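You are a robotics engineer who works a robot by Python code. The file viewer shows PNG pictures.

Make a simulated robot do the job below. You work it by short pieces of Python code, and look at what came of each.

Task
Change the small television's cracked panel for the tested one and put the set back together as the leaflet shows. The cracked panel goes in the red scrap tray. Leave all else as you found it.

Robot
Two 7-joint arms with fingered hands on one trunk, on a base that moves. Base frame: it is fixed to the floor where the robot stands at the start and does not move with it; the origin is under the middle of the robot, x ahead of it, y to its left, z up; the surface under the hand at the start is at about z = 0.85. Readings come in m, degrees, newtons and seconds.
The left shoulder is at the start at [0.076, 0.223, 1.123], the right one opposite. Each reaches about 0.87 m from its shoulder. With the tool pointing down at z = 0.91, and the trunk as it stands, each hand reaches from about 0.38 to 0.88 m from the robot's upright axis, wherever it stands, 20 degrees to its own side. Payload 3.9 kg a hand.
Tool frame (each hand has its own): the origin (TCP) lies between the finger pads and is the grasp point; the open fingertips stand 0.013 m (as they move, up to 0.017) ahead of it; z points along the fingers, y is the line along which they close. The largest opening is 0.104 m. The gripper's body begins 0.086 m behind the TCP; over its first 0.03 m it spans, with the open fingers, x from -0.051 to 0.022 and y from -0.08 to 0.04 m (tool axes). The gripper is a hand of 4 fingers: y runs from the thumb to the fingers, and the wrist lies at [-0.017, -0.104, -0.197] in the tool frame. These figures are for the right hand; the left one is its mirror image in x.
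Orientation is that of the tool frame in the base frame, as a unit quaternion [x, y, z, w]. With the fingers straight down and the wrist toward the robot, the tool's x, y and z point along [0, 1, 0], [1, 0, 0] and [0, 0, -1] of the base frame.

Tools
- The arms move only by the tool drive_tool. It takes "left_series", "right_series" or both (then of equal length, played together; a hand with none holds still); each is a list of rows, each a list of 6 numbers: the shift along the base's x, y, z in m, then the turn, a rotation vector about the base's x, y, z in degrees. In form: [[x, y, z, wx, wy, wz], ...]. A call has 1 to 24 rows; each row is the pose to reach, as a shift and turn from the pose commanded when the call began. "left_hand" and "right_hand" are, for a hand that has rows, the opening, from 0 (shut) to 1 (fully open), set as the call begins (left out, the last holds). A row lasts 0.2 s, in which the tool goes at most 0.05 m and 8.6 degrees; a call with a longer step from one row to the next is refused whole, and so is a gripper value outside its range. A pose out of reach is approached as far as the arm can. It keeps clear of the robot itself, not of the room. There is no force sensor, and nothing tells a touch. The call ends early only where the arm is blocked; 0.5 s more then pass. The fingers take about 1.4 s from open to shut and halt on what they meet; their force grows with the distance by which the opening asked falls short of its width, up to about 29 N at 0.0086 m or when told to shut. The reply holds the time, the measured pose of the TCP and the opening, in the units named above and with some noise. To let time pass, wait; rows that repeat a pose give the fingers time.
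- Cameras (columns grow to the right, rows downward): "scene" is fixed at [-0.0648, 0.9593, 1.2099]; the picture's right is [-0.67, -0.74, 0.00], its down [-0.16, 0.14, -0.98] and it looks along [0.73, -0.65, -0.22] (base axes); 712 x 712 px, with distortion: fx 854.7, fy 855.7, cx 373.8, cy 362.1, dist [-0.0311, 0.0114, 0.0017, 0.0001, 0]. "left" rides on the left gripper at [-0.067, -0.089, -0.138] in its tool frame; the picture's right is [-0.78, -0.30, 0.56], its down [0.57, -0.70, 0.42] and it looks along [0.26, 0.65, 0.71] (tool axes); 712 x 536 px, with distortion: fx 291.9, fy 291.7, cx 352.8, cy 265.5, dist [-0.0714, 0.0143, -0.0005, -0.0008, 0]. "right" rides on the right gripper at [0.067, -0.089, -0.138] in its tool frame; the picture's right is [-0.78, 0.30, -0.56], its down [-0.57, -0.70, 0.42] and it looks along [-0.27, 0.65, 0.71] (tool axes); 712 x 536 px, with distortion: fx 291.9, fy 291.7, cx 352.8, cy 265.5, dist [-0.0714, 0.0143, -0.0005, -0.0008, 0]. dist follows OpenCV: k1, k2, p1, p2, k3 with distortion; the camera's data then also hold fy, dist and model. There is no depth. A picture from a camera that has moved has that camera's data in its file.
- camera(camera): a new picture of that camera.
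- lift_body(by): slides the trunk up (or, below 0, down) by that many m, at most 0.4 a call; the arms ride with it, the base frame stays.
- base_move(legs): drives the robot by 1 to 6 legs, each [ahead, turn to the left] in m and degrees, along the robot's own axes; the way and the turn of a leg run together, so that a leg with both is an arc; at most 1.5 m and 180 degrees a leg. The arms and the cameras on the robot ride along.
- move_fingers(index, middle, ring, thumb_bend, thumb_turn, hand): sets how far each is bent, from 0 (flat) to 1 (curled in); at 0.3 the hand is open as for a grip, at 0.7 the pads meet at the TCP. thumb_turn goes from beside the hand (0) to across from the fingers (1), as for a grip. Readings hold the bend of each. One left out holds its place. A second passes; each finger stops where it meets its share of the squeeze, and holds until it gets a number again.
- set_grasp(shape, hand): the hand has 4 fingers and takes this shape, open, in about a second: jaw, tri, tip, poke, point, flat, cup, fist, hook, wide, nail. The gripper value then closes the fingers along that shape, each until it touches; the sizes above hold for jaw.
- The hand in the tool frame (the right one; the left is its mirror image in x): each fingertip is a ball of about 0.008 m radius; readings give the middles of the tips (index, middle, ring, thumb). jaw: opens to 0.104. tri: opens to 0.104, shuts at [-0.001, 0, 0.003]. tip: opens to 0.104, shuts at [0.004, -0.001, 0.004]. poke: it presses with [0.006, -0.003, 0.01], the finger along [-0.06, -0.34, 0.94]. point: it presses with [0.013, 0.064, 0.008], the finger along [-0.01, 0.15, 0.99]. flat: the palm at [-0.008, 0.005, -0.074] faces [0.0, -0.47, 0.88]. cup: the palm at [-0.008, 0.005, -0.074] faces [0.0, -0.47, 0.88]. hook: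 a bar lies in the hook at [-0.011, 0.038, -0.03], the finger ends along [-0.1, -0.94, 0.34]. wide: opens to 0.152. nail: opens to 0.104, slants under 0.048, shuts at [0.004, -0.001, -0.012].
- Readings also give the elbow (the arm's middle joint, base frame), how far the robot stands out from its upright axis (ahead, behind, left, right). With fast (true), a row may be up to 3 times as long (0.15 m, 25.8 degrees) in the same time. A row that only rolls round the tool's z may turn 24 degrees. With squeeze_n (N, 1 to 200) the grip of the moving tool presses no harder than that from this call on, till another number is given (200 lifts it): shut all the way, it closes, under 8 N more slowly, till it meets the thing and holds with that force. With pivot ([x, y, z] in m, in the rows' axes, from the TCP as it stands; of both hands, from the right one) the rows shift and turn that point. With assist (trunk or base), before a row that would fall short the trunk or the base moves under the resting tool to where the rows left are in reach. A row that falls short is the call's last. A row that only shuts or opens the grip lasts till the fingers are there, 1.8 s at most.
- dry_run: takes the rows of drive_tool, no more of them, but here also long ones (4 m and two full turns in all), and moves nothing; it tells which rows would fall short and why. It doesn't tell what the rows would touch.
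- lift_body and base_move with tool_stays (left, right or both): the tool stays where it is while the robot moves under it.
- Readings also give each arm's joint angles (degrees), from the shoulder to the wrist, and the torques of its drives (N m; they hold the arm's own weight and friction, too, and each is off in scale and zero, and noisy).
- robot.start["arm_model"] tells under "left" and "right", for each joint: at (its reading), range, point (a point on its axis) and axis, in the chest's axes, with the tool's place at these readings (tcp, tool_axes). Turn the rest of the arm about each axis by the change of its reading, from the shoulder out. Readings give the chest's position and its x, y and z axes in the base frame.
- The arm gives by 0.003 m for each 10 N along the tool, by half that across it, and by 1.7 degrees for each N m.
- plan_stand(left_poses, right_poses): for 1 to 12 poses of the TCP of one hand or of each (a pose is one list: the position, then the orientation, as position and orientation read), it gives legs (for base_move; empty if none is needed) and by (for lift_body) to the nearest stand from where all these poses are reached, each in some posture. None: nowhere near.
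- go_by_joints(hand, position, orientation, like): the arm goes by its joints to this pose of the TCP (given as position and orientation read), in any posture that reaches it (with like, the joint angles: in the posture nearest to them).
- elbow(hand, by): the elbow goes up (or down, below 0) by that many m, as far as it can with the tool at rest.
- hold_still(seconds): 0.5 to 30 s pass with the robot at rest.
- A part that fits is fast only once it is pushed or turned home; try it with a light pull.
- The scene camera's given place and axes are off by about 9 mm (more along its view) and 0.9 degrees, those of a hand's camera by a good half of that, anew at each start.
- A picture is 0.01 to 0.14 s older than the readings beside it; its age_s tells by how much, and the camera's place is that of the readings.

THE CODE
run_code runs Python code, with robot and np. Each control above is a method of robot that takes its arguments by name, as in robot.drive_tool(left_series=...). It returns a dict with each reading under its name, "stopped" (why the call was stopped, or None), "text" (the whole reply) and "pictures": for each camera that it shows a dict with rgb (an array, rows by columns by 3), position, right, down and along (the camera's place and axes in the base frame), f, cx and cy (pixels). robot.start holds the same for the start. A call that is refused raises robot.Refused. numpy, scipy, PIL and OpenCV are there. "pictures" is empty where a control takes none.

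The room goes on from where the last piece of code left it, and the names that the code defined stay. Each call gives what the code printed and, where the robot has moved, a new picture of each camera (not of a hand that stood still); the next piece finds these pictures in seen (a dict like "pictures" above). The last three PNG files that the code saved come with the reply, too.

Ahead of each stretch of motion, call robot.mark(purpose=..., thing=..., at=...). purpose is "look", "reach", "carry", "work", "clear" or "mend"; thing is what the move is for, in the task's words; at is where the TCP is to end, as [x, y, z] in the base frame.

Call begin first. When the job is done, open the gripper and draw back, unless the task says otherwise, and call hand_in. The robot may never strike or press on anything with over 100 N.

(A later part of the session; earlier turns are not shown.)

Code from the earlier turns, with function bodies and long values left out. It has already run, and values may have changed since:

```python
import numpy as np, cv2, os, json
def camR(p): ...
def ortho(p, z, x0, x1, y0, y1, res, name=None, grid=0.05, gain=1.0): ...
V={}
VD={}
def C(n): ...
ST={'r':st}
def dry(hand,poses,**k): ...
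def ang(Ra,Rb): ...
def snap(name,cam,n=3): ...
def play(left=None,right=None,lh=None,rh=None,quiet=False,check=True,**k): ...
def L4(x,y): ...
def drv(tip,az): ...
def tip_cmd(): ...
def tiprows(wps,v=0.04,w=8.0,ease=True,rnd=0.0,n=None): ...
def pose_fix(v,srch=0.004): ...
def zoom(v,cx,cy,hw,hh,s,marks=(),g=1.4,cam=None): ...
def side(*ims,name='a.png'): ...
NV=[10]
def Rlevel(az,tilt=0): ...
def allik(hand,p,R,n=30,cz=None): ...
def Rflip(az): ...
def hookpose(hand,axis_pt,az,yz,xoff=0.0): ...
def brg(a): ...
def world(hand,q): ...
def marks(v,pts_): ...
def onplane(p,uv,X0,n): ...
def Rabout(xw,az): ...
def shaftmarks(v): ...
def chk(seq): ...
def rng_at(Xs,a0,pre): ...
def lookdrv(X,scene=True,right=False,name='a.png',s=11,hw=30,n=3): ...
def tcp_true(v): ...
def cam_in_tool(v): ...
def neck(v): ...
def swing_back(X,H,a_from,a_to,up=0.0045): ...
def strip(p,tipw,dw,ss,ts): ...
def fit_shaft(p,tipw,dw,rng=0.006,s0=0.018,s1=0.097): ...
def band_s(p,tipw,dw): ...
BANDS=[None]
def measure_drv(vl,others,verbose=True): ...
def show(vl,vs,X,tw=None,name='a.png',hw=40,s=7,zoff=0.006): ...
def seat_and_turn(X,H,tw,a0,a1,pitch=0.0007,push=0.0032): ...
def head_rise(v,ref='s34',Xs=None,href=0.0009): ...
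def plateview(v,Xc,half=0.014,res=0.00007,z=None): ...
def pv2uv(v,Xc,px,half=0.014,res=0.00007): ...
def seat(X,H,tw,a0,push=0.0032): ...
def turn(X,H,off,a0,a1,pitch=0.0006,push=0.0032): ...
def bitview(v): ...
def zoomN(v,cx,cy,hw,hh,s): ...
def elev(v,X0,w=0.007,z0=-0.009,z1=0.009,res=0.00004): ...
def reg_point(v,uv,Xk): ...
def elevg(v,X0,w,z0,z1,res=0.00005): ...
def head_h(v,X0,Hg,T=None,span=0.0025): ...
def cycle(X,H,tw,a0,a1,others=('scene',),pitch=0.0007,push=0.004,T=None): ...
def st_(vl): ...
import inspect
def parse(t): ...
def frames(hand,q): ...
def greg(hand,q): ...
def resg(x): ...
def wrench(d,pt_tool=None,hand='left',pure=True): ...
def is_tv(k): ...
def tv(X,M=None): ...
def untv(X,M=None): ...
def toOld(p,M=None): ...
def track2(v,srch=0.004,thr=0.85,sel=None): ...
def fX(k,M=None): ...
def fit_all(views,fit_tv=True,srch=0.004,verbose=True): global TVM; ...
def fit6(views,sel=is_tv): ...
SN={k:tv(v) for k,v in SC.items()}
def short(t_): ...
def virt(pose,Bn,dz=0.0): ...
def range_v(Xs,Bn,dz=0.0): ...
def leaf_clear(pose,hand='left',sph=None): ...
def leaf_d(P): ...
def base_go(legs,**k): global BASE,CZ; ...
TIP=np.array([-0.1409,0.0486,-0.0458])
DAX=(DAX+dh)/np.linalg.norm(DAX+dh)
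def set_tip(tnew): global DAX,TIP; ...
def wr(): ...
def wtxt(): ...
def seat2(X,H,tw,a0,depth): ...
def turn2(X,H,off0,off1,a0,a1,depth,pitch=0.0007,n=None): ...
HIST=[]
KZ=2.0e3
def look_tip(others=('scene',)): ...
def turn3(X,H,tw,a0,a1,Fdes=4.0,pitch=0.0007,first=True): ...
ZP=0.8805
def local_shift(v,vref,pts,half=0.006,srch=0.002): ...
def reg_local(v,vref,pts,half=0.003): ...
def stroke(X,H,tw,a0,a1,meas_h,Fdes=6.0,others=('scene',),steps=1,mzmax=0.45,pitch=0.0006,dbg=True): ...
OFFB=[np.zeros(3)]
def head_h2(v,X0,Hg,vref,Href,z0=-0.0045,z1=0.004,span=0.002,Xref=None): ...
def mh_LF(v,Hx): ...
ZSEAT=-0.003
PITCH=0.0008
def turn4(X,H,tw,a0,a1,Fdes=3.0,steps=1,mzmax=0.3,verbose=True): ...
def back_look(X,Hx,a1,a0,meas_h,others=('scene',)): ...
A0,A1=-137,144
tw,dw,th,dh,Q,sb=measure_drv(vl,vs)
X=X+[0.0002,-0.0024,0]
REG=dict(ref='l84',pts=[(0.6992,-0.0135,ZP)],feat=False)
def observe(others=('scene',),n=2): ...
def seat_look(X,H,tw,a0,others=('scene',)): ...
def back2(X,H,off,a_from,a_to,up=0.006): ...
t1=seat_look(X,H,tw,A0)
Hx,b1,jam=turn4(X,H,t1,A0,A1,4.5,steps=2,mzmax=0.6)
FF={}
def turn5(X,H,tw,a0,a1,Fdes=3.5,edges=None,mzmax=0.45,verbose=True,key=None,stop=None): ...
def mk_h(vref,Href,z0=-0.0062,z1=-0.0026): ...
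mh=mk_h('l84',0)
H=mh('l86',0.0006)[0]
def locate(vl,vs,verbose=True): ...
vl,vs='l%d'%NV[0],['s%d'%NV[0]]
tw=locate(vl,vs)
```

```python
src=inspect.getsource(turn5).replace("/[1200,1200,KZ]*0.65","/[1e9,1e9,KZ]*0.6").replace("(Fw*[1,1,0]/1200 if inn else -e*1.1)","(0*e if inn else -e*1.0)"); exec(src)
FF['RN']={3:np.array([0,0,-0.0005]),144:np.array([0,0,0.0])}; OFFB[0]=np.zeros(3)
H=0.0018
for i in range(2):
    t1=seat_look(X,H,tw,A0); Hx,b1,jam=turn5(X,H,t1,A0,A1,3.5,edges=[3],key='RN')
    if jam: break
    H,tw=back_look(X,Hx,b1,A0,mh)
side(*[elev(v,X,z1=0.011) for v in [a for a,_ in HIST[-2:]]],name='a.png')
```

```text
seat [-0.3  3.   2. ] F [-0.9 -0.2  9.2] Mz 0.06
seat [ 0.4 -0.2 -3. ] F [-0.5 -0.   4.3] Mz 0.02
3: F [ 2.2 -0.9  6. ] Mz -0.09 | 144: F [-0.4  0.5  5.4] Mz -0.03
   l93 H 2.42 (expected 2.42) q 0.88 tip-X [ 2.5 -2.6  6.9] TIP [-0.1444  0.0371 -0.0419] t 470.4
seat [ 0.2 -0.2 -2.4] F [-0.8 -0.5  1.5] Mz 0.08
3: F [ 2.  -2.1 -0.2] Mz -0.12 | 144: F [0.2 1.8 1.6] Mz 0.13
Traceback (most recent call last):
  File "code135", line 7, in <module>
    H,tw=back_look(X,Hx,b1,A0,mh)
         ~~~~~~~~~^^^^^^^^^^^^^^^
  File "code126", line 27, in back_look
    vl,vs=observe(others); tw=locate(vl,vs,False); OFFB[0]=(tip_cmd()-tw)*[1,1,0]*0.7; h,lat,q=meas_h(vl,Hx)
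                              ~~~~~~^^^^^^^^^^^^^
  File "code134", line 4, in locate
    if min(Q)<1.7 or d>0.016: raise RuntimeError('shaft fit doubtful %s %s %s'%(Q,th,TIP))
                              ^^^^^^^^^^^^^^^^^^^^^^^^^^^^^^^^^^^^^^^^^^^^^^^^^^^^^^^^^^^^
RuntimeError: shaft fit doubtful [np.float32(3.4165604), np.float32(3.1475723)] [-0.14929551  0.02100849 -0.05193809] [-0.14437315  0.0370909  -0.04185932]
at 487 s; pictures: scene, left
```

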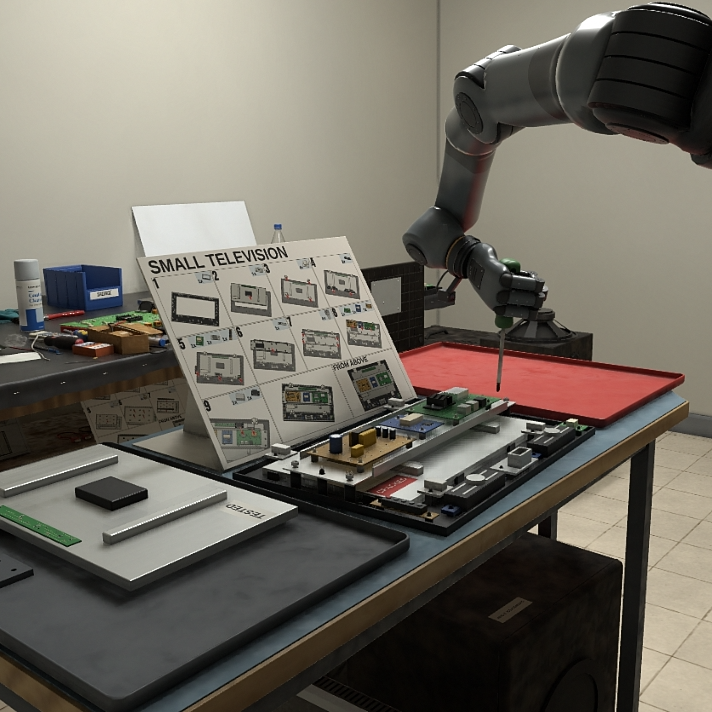

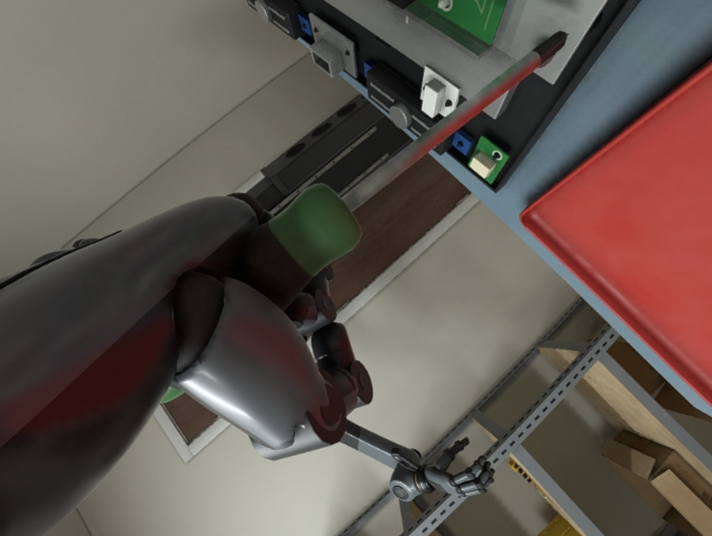

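```python
vl,vs='l%d'%NV[0],['s%d'%NV[0]]
set_tip([-0.1493,0.021,-0.0519]); tw=locate(vl,vs); print(np.round((tw-X)*1e3,1),Hx,DAX,ST['r']['left_bend'],ST['r']['left_fingertips'])
side(show(vl,vs,X,tw,name=None,hw=45),name='a.png')
print(dry('left',[drv(X+[0,0,0.008],A0)]+[drv(X,a) for a in np.linspace(A0,A1,22)])[:200])
```

```text
l95 q [4.  2.5] R [0.003, 0.003] band 0.1262 tip in hand [-0.1494  0.021  -0.052 ] dir [-0.974  0.176  0.145]
[19.1 -3.7 10.1] 0.0030488888888888887 [-0.97115731  0.19622091  0.13546524] [0.97, 0.99, 0.99, 1.0, 1.0] [[-0.0086, -0.0065, -0.0532], [0.0105, -0.0068, -0.0555], [0.0305, -0.0081, -0.0594], [-0.0054, -0.0119, -0.0262]]
left hand would fall short: row 1, 2, 23 (row 1: joint 5, 6 at its end (1 is at the shoulder); short by 0.004 m and 6.0 degrees; no clear posture reaches the last pose from here; it does with the base
at 487 s; pictures: scene, a.png
```

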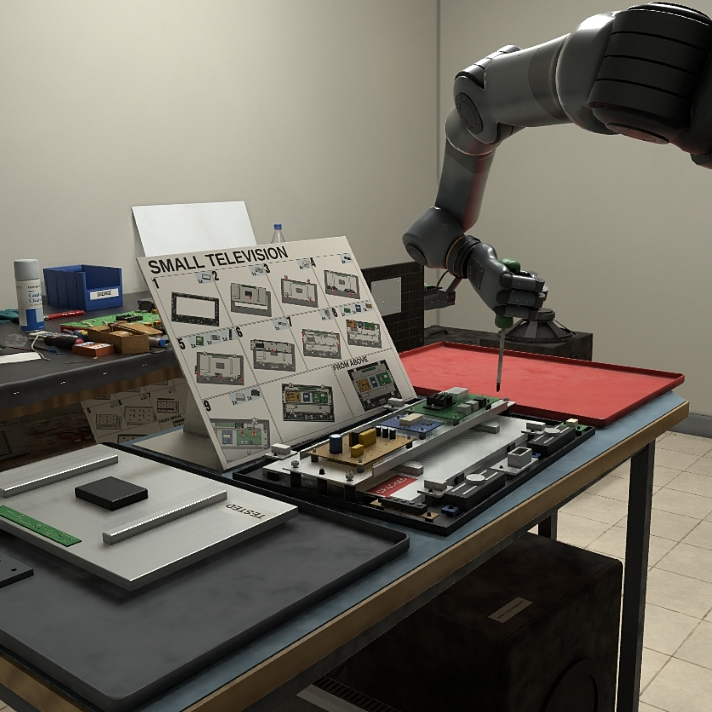

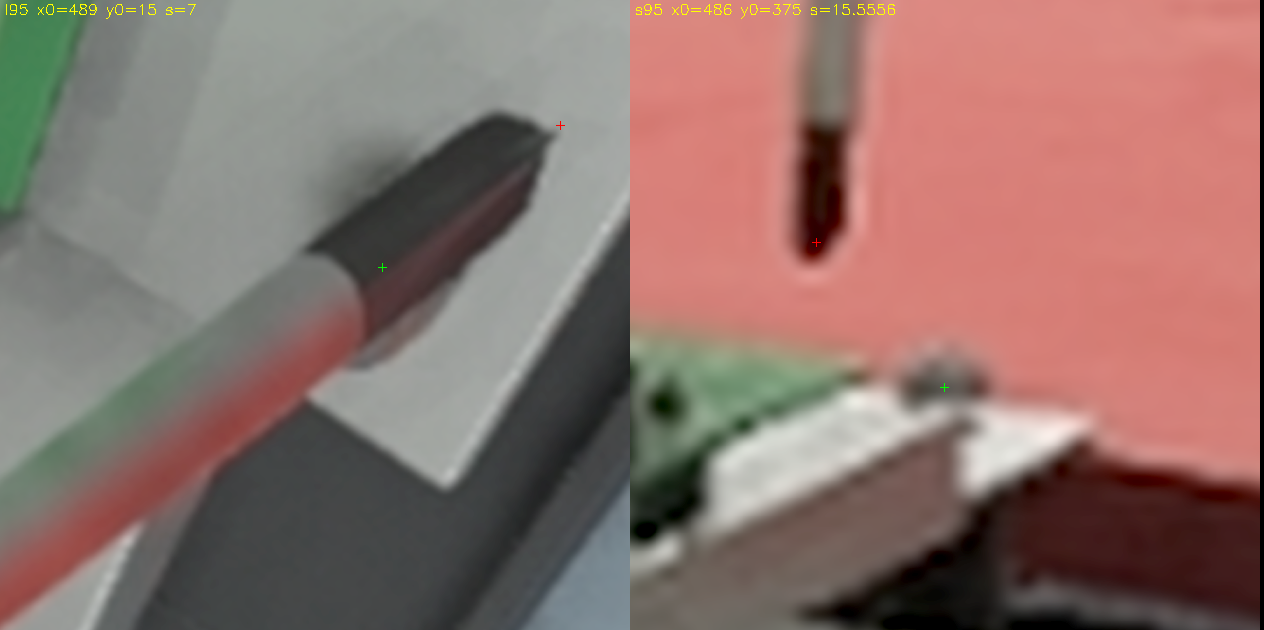

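```python
A0=-127
play(tiprows([(X+[0,0,0.0095],A0)],v=0.006,w=3),quiet=True)
vl,vs=observe(); tw=locate(vl,vs); h=mh(vl,0.003); print(np.round((tw-X)*1e3,1),h); H=h[0] if h[2]>0.8 else 0.003; va=vl
print(dry('left',[drv(X,a) for a in np.linspace(A0,110,22)])[:100])
t1=seat_look(X,H,tw,A0); Hx,b1,jam=turn5(X,H,t1,A0,110,3.0,edges=[-40,35],key='RN2',mzmax=0.35); print(jam,b1)
vl,vs,t2=look_tip(); print(np.round((t2-X)*1e3,1))
side(elev(va,X,z1=0.011),elev(vl,X,z1=0.011),elev('s'+va[1:],X,z1=0.011),elev(vs[0],X,z1=0.011),name='a.png')
```

```text
l96 q [3.9 2.4] R [0.00315, 0.00315] band 0.1267 tip in hand [-0.1486  0.0223 -0.051 ] dir [-0.974  0.175  0.145]
[ 1.   1.8 10.9] (0.0033, 5.000000000000013e-05, 0.8259148001670837)
every row is in reach
left fingertips at the last pose, as now bent (base frame): [[0.701, 0.017, 1.
seat [ 0.1 -0.1  0.1] F [-0.3 -0.2  4.3] Mz 0.09
-40: F [ 0.8 -1.5  7. ] Mz 0.15 | 35: F [0.2 0.2 7.6] Mz -0.13 | 110: F [-0.1  0.6  6.5] Mz -0.09
False 110
[-1.3  1.1  3.7]
at 497 s; pictures: scene, left, a.png
```

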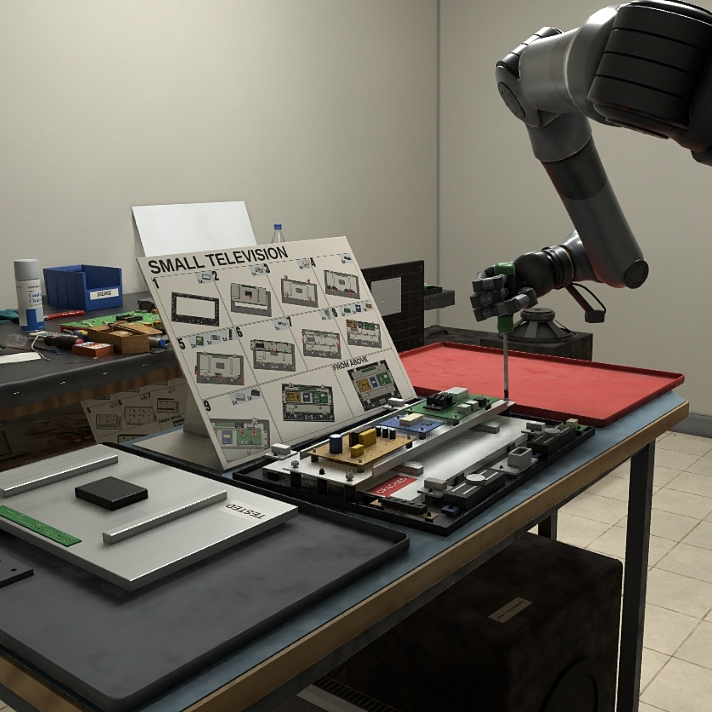

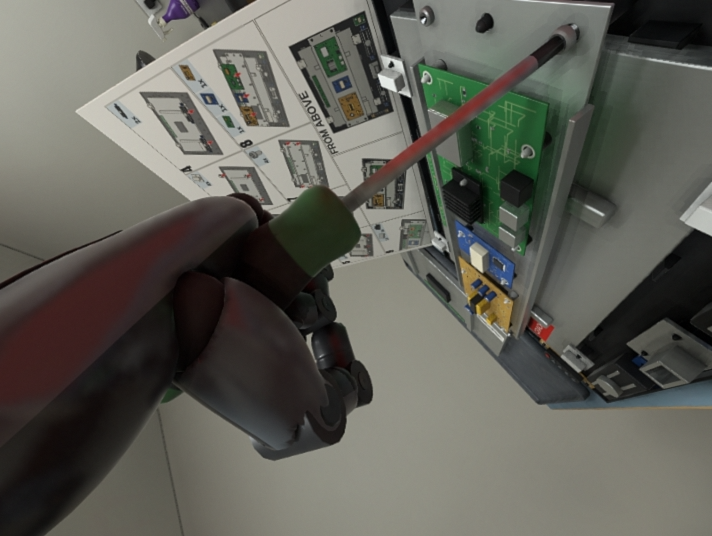

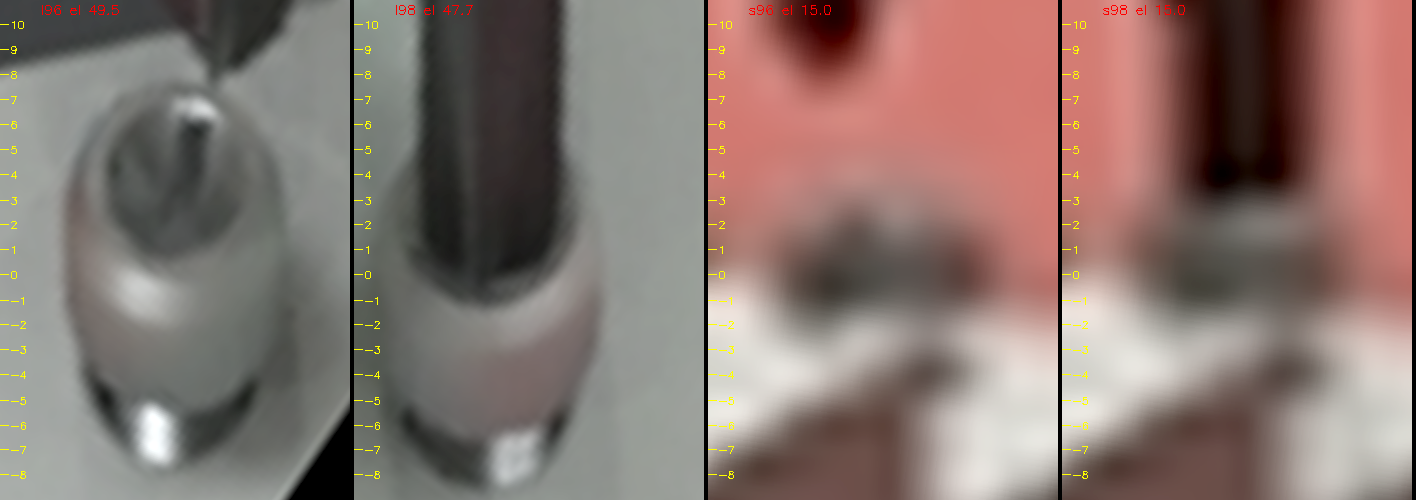

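```python
def band_exp(p,tw,dw,s0,r=0.0125):
    d=p['position']-tw; sc=-d@dw; D=np.linalg.norm(d+dw*sc); return sc+(s0-sc)*D/(D-r)
for v,tp,dx in(('l62',[-0.1405,0.0517,-0.04],[-0.892,0.397,0.215]),('l95',[-0.1494,0.021,-0.052],[-0.974,0.176,0.145])):
    pc=cam_in_tool(v); dx=np.array(dx)/np.linalg.norm(dx); print(v,[round(band_exp(pc,np.array(tp),dx,s0),4) for s0 in(0.12,0.125)])
print(BANDS)
XR=SN['RF']+[0.0002,-0.0022,0]; XR[2]=0.8845
print([(a,round(leaf_clear(drv(XR,a))*1e3)) for a in(-100,-90,-80,-70,-60,0,120,140)])
for a0,a1 in((-72,120),(-76,116)):
    t_=dry('left',[drv(X+[0,0,0.03],90),drv(XR+[0,0,0.03],30),drv(XR+[0,0,0.02],-30)]+[drv(XR,a) for a in np.linspace(a0,a1,20)]); print(a0,a1,t_[:150])
```

```text
l62 [np.float64(0.118), np.float64(0.1237)]
l95 [np.float64(0.1217), np.float64(0.1274)]
[0.1263]
[(-100, 1), (-90, 8), (-80, 18), (-70, 31), (-60, 45), (0, 84), (120, 96), (140, 109)]
-72 120 every row is in reach
left fingertips at the last pose, as now bent (base frame): [[0.775, 0.034, 1.029], [0.778, 0.036, 1.047], [0.781, 0.033, 1.067]
-76 116 every row is in reach
left fingertips at the last pose, as now bent (base frame): [[0.776, 0.035, 1.029], [0.779, 0.037, 1.047], [0.782, 0.033, 1.067]
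at 497 s; pictures: scene
```

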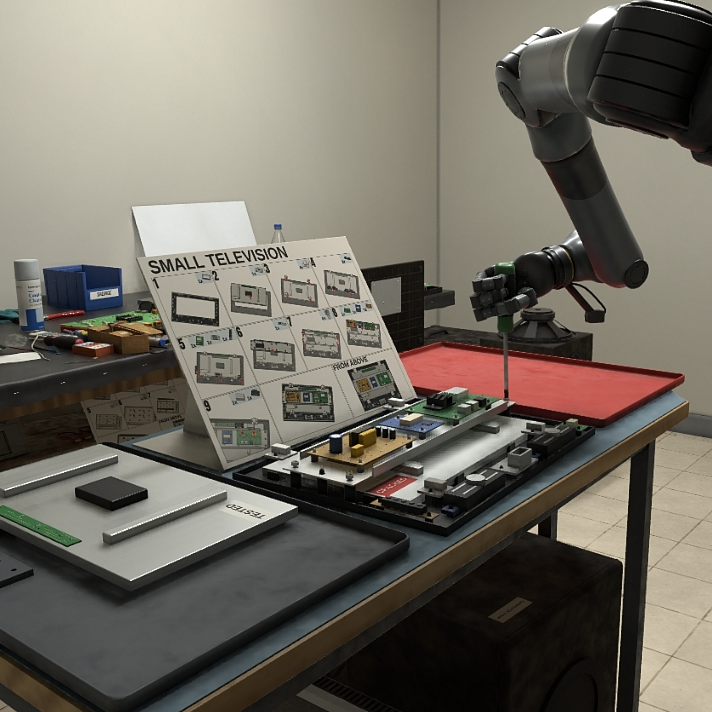

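```python
pc=cam_in_tool('l62'); dx=np.array([-0.892,0.397,0.215]); dx/=np.linalg.norm(dx)
from scipy.optimize import brentq
S0=brentq(lambda s0:band_exp(pc,np.array([-0.1405,0.0517,-0.04]),dx,s0,0.010)-0.1263,0.1,0.15); print(S0)
src=inspect.getsource(measure_drv).replace("tw=tw-dw*(sb-BANDS[0])","tw=tw-dw*(sb-band_exp(cams[0],tw,dw,S0,0.010))"); exec(src)
tw=locate('l96',['s96']); print(TIP)
X=XR.copy(); A0,A1=-72,120; t0=tip_cmd()
robot.mark(purpose='reach',thing='far-right chassis screw',at=[float(a) for a in drv(X,A0)[0]])
play(tiprows([(t0+[0,0,0.010],109,0.006),(t0+[0.015,-0.004,0.028],85),(X+[0,-0.004,0.026],0),(X+[0,0,0.012],A0+15),(X+[0,0,0.009],A0)],w=8.3,v=0.02))
REG=dict(ref=None,pts=[],feat=False)
vl,vs=observe(('scene',),4); tw=locate(vl,vs); print(np.round((tw-X)*1e3,1))
show(vl,vs,X,tw,name='a.png')
side(plateview(vl,X+[0,0,0.0005],half=0.008,res=0.00003),ortho(C(vl),ZP,0.75,0.81,-0.02,0.05,0.0001,grid=0.01),name='b.png')
```

```text
0.1271056841259039
l96 q [4.  2.4] R [0.00315, 0.00315] band 0.1263 tip in hand [-0.1515  0.0228 -0.0506] dir [-0.974  0.175  0.145]
[-0.15149596  0.0227713  -0.05056962]
left p [ 0.7983 -0.0526  1.0399] err mm [-1.4  1.7  2.2] deg [-0.22 -0.25 -1.3 ] w 0.012 q [86.3, 68.7, -125.3, 62.4, -143.6, -68.8, 142.9] tq [16.19, 4.76, 5.76, -4.09, 0.86, -0.59, 0.1]
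t 503.6 stopped None chest [0.1169, 0.1733, 1.2817]
l99 q [3.5 2.8] R [0.003, 0.003] band 0.1299 tip in hand [-0.1502  0.0229 -0.0496] dir [-0.974  0.171  0.147]
[ 1.   1.1 11.9]
at 504 s; pictures: scene, left, a.png, b.png
```

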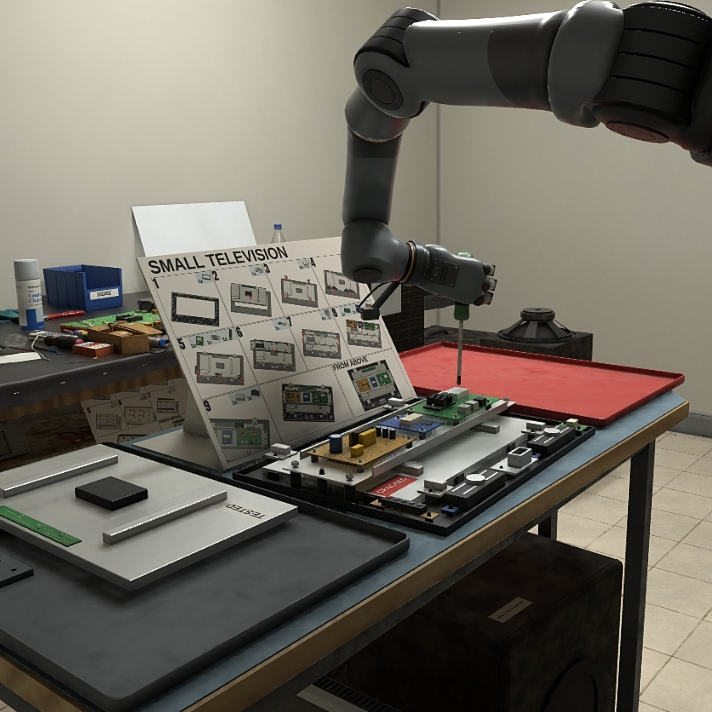

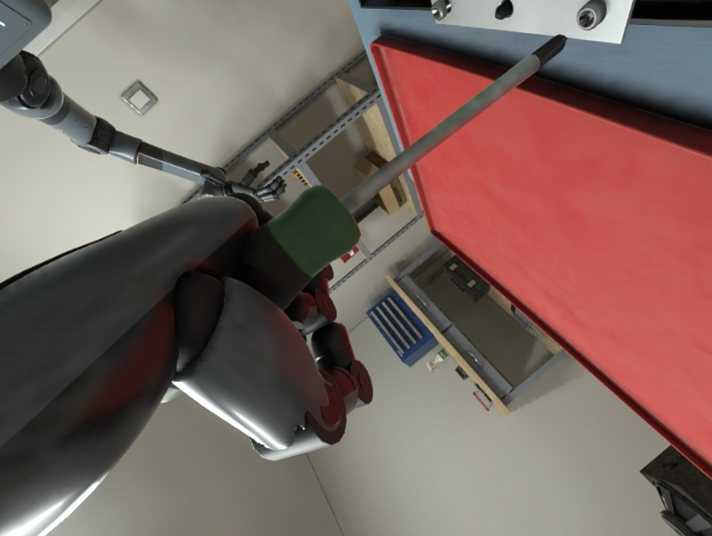

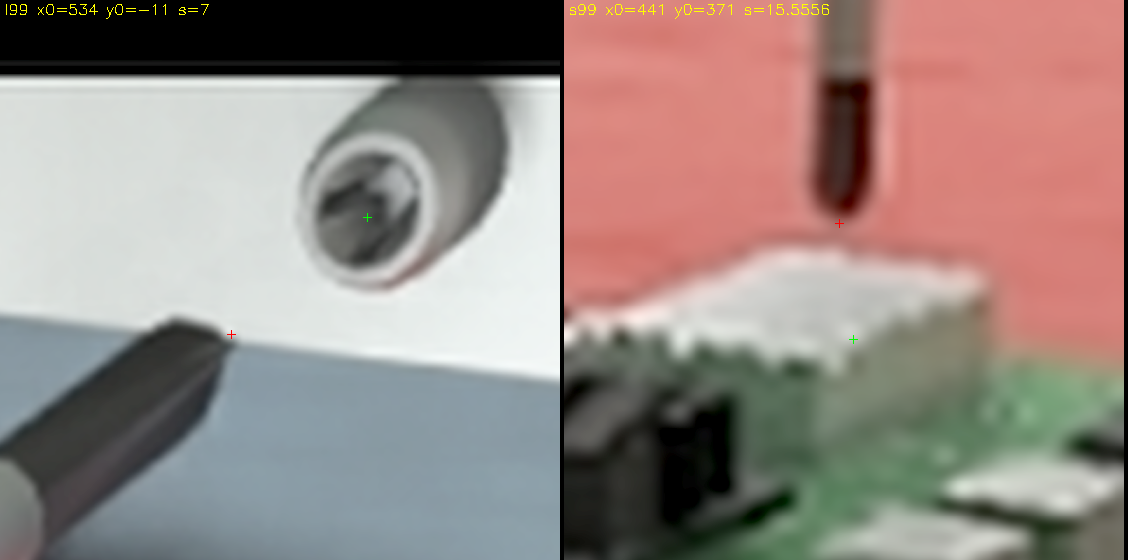

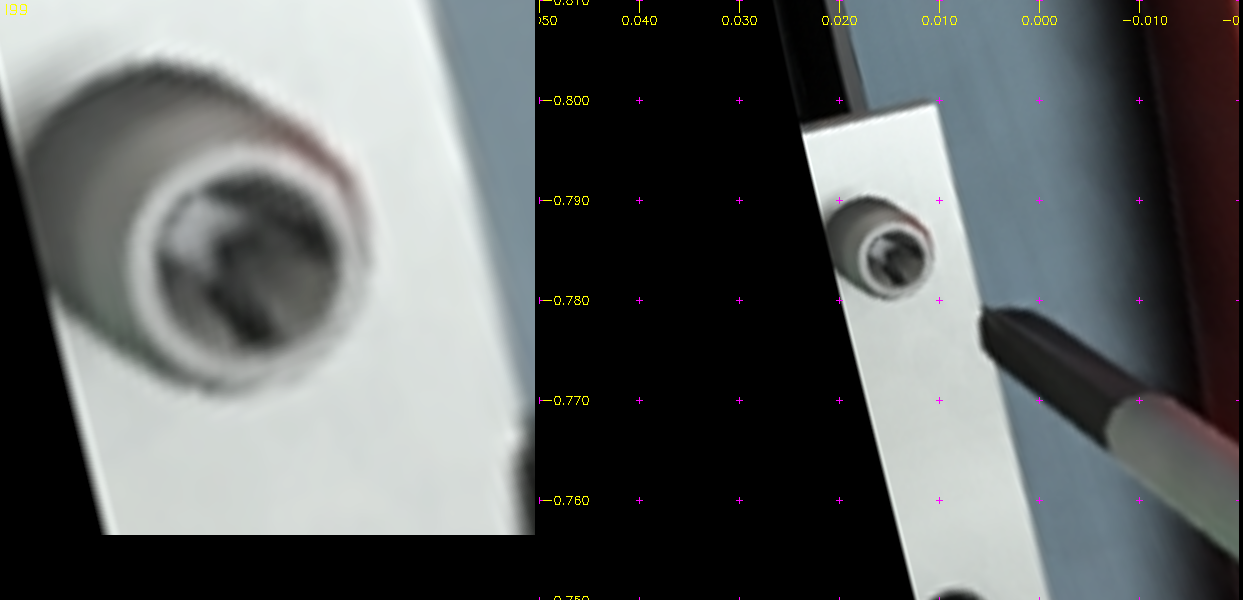

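```python
print(wtxt())
X=X+[0.0001,0.0002,0]; SN['RF']=X.copy(); REG=dict(ref='l99',pts=[(0.7994,0.0105,ZP)],feat=False)
mh=mk_h('l99',0,z0=-0.006,z1=-0.001); OFFB[0]=(tip_cmd()-tw)*[0.5,0.5,0]; H=0
robot.mark(purpose='work',thing='far-right chassis screw',at=[float(a) for a in drv(X,A1)[0]])
def locate(vl,vs,verbose=True):
    for i in range(4):
        tw,dw,th,dh,Q,sb=measure_drv(vl,vs,verbose); d=np.linalg.norm(th-TIP)
        if min(Q)<1.7 or d>0.024: raise RuntimeError('shaft fit doubtful %s %s %s'%(Q,th,TIP))
        set_tip(th)
        if d<0.003: break
    return tw
def run_strokes(n,key,Fdes=4.0,edges=None,mzmax=0.45):
    global H,tw,jam,b1,Hx
    for i in range(n):
        if np.linalg.norm((tw-X)[:2])>0.007:
            play(tiprows([(X+[0,0,H+0.006],A0)],v=0.006,w=3),quiet=True); vl,vs=observe(); tw=locate(vl,vs,False); print('  re-aimed',np.round((tw-X)*1e3,1))
        t1=seat_look(X,H,tw,A0); Hx,b1,jam=turn5(X,H,t1,A0,A1,Fdes,edges=edges,key=key,mzmax=mzmax)
        if jam: print('TORQUE'); break
        H,tw=back_look(X,Hx,b1,A0,mh)
run_strokes(4,'RF')
side(*[elev(v,X,z1=0.011) for v in ['l99']+[a for a,_ in HIST[-4:]]],name='a.png')
```

```text
F [ 0.  -0.1 -0.4] Mz 0.02
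seat [ 0.  -0.1 -0.9] F [-0.5 -0.1  0.9] Mz -0.04
120: F [0.1 0.2 6.5] Mz 0.00
   l101 H 0.23 (expected 0.43) q 0.92 tip-X [2.3 0.7 8.5] TIP [-0.1505  0.0206 -0.0494] t 515.4
seat [ 0.1  0.7 -1.6] F [-0.5 -0.8  2. ] Mz -0.02
120: F [0.2 1.3 8. ] Mz 0.04
   l103 H 0.75 (expected 0.65) q 0.92 tip-X [2.1 2.4 7.2] TIP [-0.1508  0.0201 -0.0494] t 527.2
seat [ 0.2  0.4 -2.8] F [ 0.1  0.2 -0.2] Mz 0.08
120: F [0.5 0.4 2.8] Mz 0.05
   l105 H 1.03 (expected 1.18) q 0.92 tip-X [0.1 0.1 9.9] TIP [-0.1503  0.0199 -0.0496] t 538.9
seat [ 0.3  0.5 -3.5] F [ 0.2 -0.8  3.1] Mz 0.06
120: F [ 0.   1.4 10.3] Mz -0.05
   l107 H 1.46 (expected 1.46) q 0.92 tip-X [1.1 0.6 9.6] TIP [-0.1505  0.0191 -0.0498] t 551.6
at 552 s; pictures: scene, left, a.png
```

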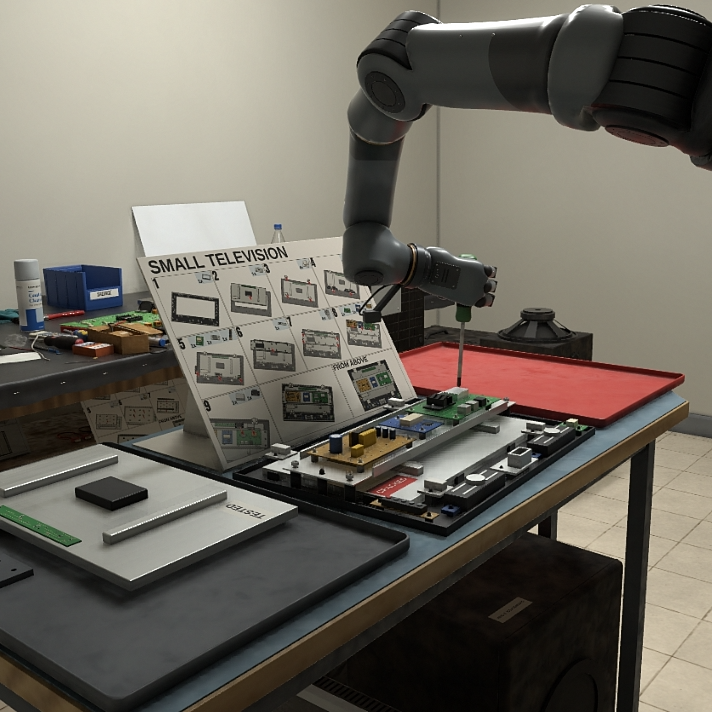

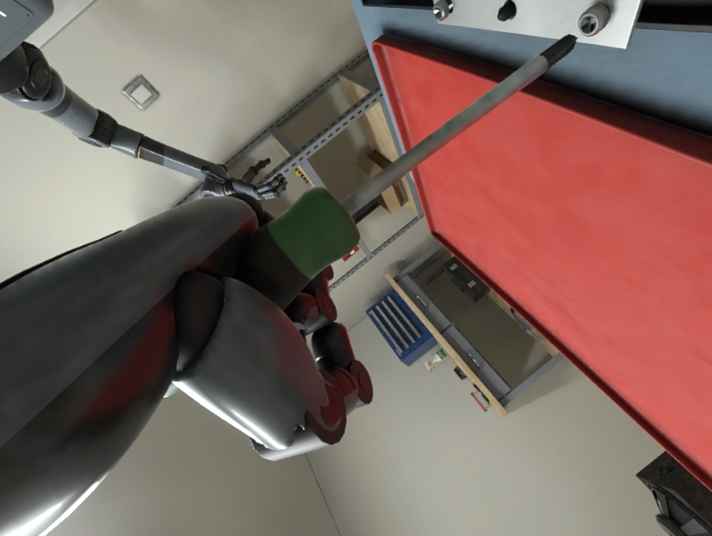

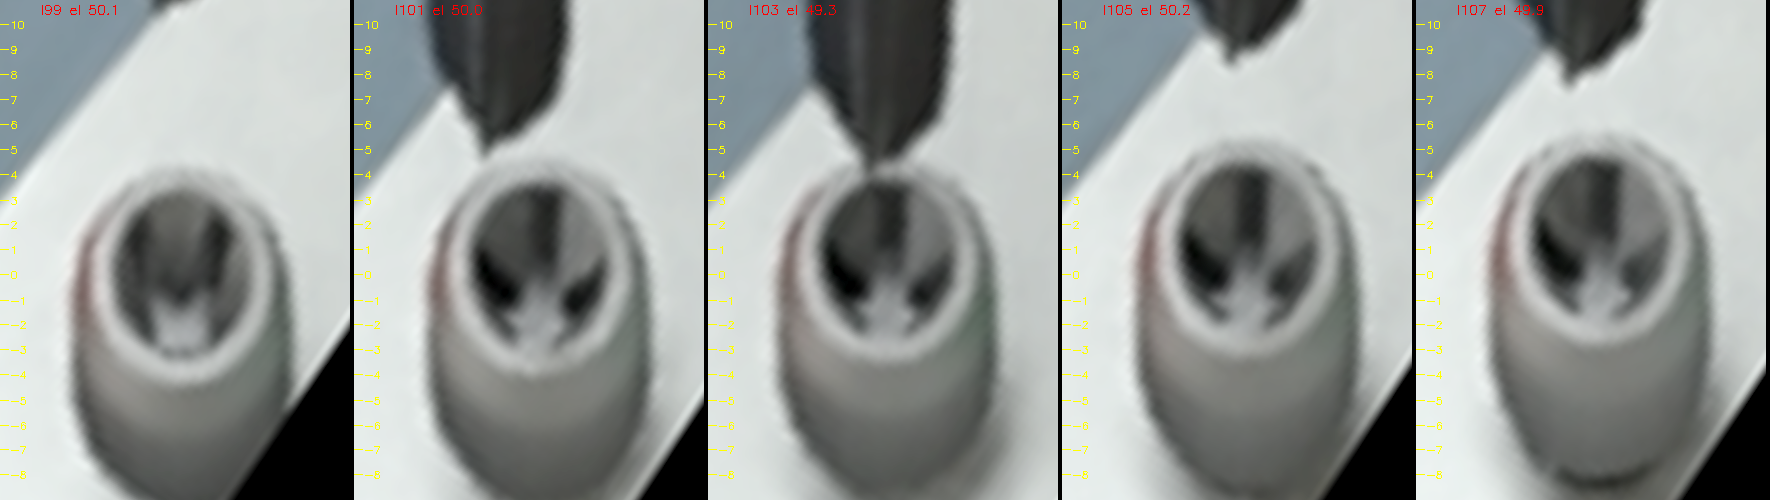

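```python
print(FF['RF'])
run_strokes(3,'RF',Fdes=3.0)
if not jam: run_strokes(1,'RF',Fdes=2.5,edges=[24],mzmax=0.35)
side(*[elev(v,X,z1=0.011) for v in [a for a,_ in HIST[-4:]]],name='a.png')
```

```text
{120: array([ 4.57918694e-10,  2.01352245e-09, -2.25638571e-04])}
seat [ 0.3  0.7 -1.5] F [-0.5 -0.6  2.3] Mz 0.05
120: F [0.6 1.3 6. ] Mz -0.10
   l109 H 1.93 (expected 1.88) q 0.90 tip-X [1.  0.9 7. ] TIP [-0.1509  0.0173 -0.0503] t 563.2
seat [ 0.6  1.1 -0.5] F [-0.2 -0.1  0.2] Mz 0.01
120: F [ 0.2  0.1 -1.3] Mz 0.06
   l111 H 2.26 (expected 2.36) q 0.92 tip-X [1.7 3.1 8.1] TIP [-0.151   0.0159 -0.0512] t 575.5
seat [ 0.9  0.3 -0.3] F [-0.1 -0.2  0.2] Mz -0.02
120: F [0.6 0.  2. ] Mz 0.01
   l113 H 2.54 (expected 2.69) q 0.90 tip-X [1.7 1.4 7.6] TIP [-0.1512  0.0146 -0.0523] t 587.2
seat [ 0.5  0.5 -0.2] F [0.  0.2 0.1] Mz 0.03
24: F [ 0.1 -0.5  1.5] Mz -0.09 | 120: F [0.1 0.5 4.4] Mz -0.09
   l115 H 2.81 (expected 2.96) q 0.89 tip-X [1.5 1.8 7.1] TIP [-0.1518  0.0121 -0.053 ] t 599.7
at 600 s; pictures: scene, a.png
```

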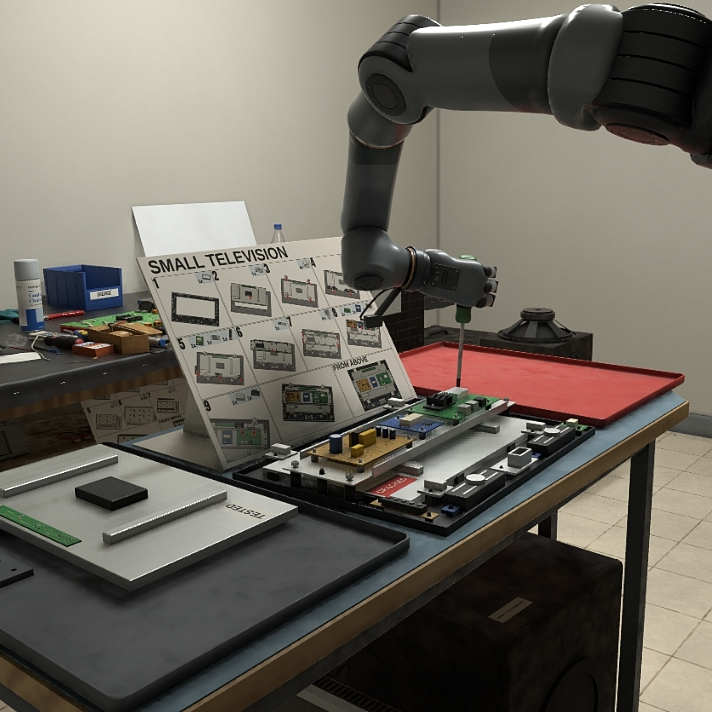

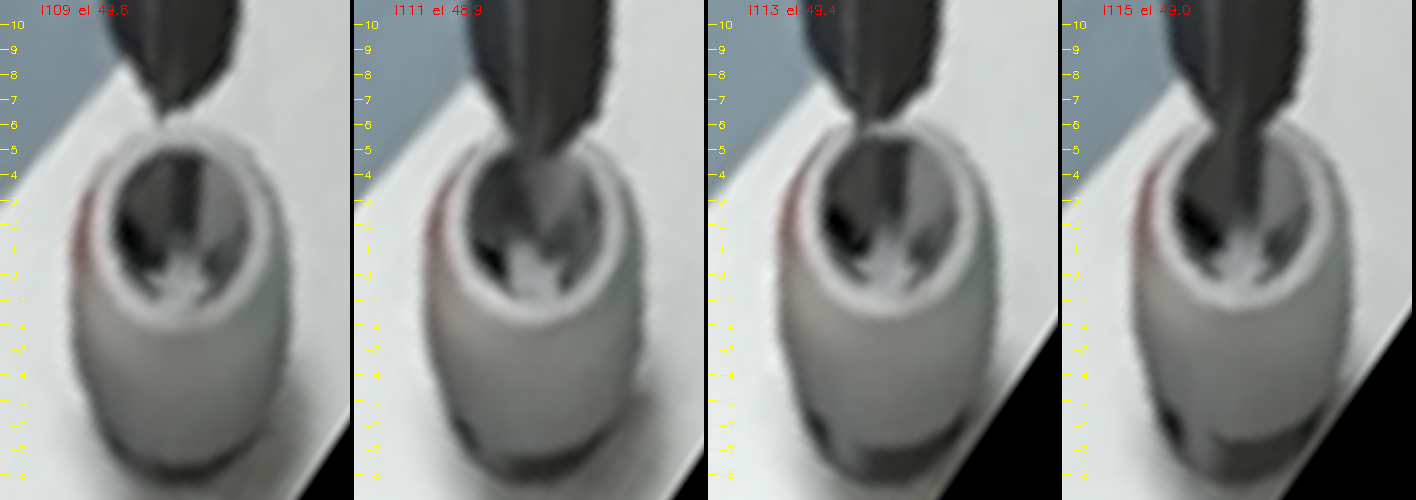

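```python
run_strokes(1,'RF',Fdes=3.2,edges=[24],mzmax=0.35)
side(*[elev(v,X,z1=0.011) for v in [a for a,_ in HIST[-2:]]],name='a.png')
```

```text
seat [ 0.7  1.  -1.4] F [-0.1 -0.3  0.1] Mz -0.07
24: F [ 1.  -0.9  4.8] Mz -0.09 | 120: F [ 0.3 -0.2  0.2] Mz 0.04
   l117 H 3.29 (expected 3.24) q 0.88 tip-X [1.8 4.2 9. ] TIP [-0.1519  0.0114 -0.054 ] t 612.2
at 612 s; pictures: scene, a.png
```

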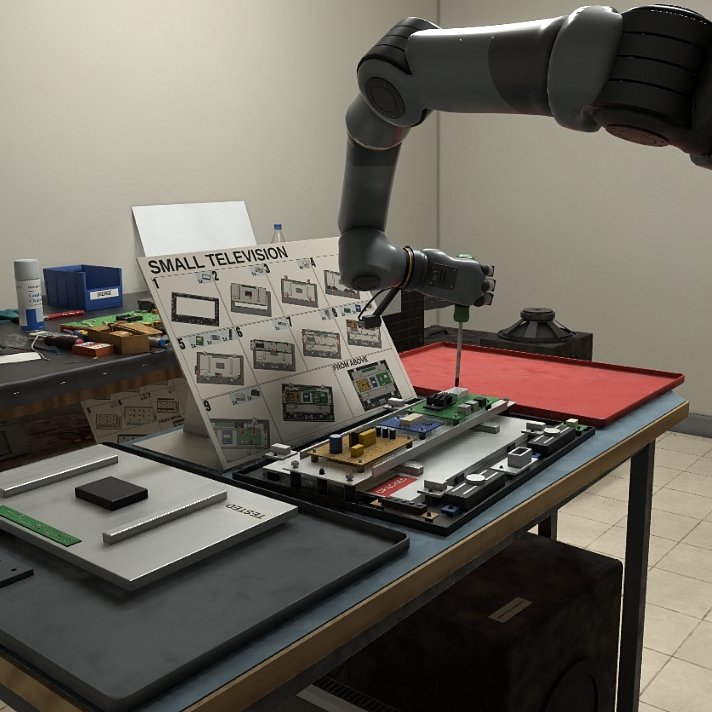

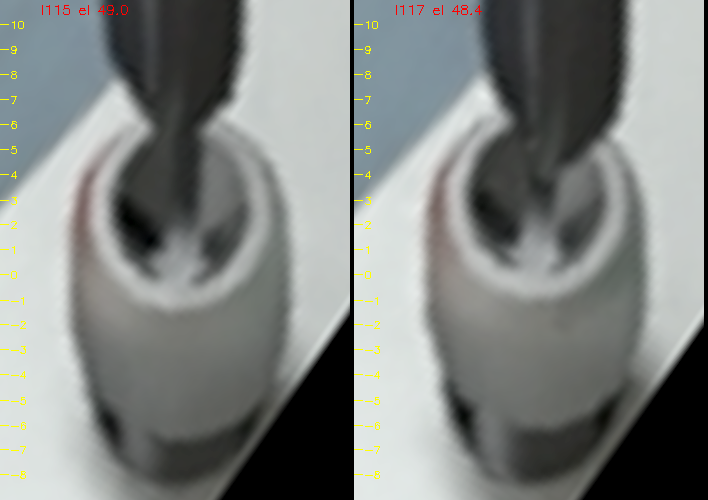

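```python
t1=seat_look(X,H,tw,A0); Hx,b1,jam=turn5(X,H,t1,A0,A1,3.5,edges=[-8,56],key='RF2',mzmax=0.35); print(jam,b1)
vl,vs,t2=look_tip(); print(np.round((t2-X)*1e3,1))
side(elev('l117',X,z0=-0.011,z1=0.009),elev(vl,X,z0=-0.011,z1=0.009),elev(vl,SN['RN'],z0=-0.011,z1=0.009),elev('l98',SN['RN'],z0=-0.011,z1=0.009),elev('l117',SN['RN'],z0=-0.011,z1=0.009),name='a.png')
```

```text
seat [ 0.4 -0.3 -2. ] F [-0.2 -0.1  0.2] Mz 0.00
-8: F [ 0.5 -0.8  3.2] Mz -0.07 | 56: F [1.  0.  6.5] Mz -0.13 | 120: F [0.2 0.  4.8] Mz -0.00
False 120
[-1.2  0.9 -0. ]
at 619 s; pictures: scene, left, a.png
```

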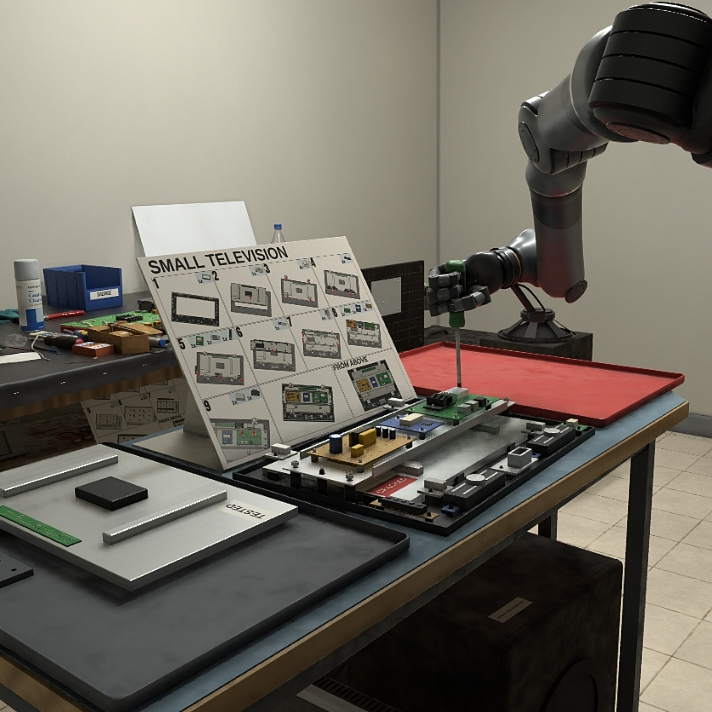

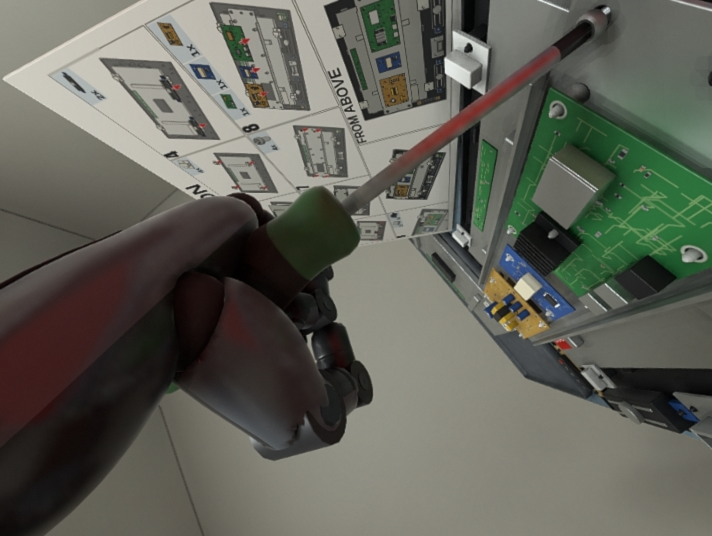

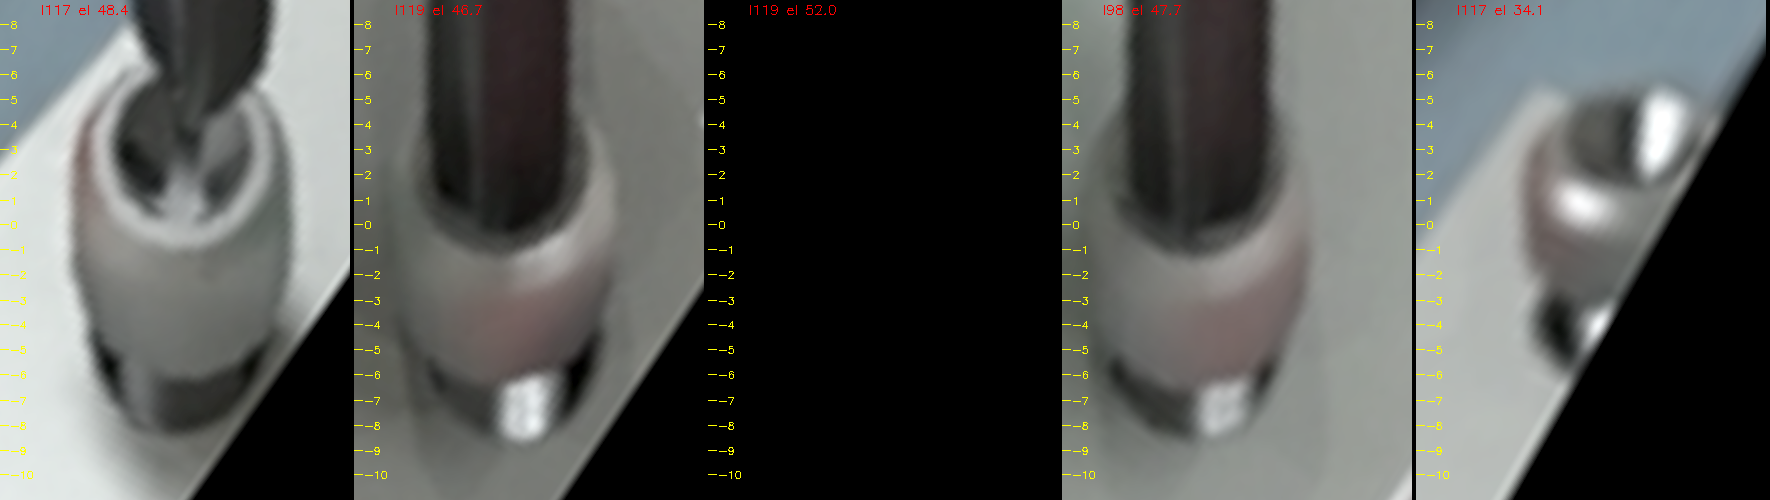

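```python
OFFB[0]=np.array([-0.002,-0.003,0])
H,tw=back_look(X,Hx,b1,A0,mh)
print(head_h2(HIST[-1][0],X,0.0035,'l117',0.00329,z0=-0.006,z1=-0.001))
side(*[elev(v,X,z0=-0.011,z1=0.009) for v in [a for a,_ in HIST[-3:]]],name='a.png')
```

```text
l120 H 3.27 (expected 3.72) q 0.80 tip-X [-1.2  0.4  8.9] TIP [-0.152   0.0108 -0.0549] t 624.7
(0.0032499999999999994, -0.00035000000000000005, 0.7119055390357971)
at 625 s; pictures: scene, left, a.png
```

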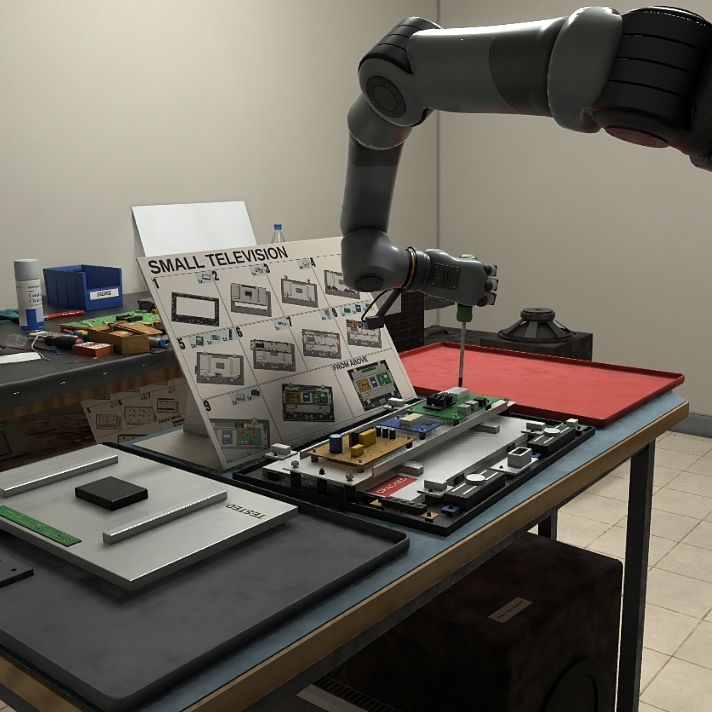

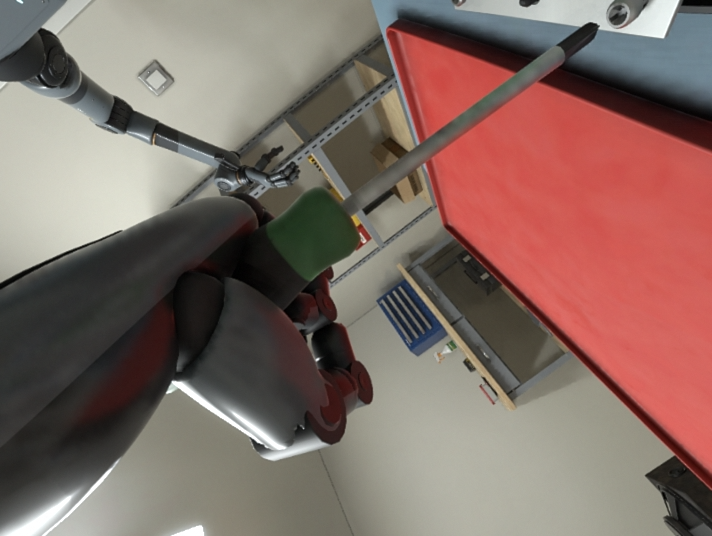

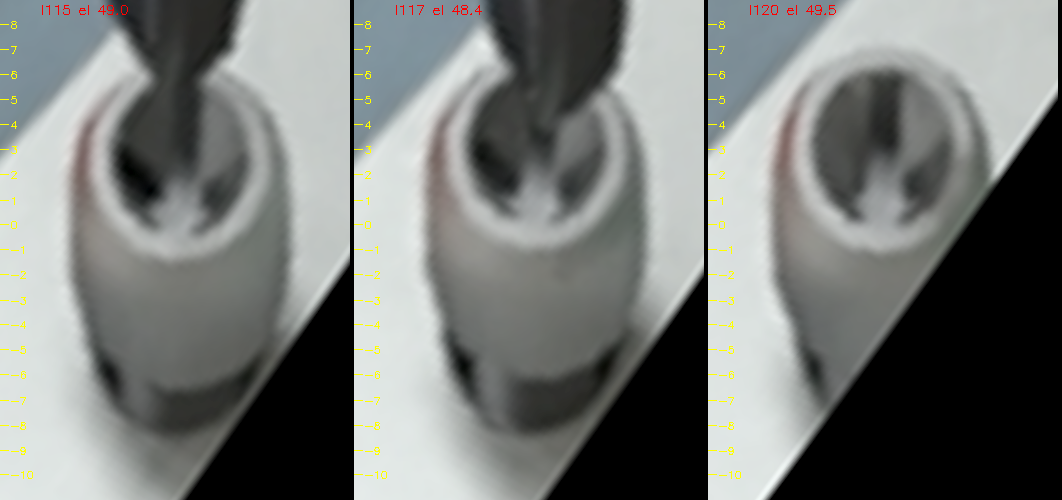

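```python
ims=[ortho(C(v),0.856,0.38,1.05,0.35,0.88,0.0009,grid=0.05,gain=1.4) for v in('l2','l3','s0')]
side(*ims,name='a.png')
ims=[ortho(C(v),0.856,0.45,1.1,-0.45,0.1,0.0008,grid=0.05,gain=1.3) for v in('r55','r2')]
side(*ims,name='b.png')
ims=[ortho(C(v),0.88,0.45,0.9,-0.08,0.47,0.0006,grid=0.05,gain=1.3) for v in('r0','r1')]
side(*ims,name='c.png')
```

```text
at 625 s; pictures: a.png, b.png, c.png
```

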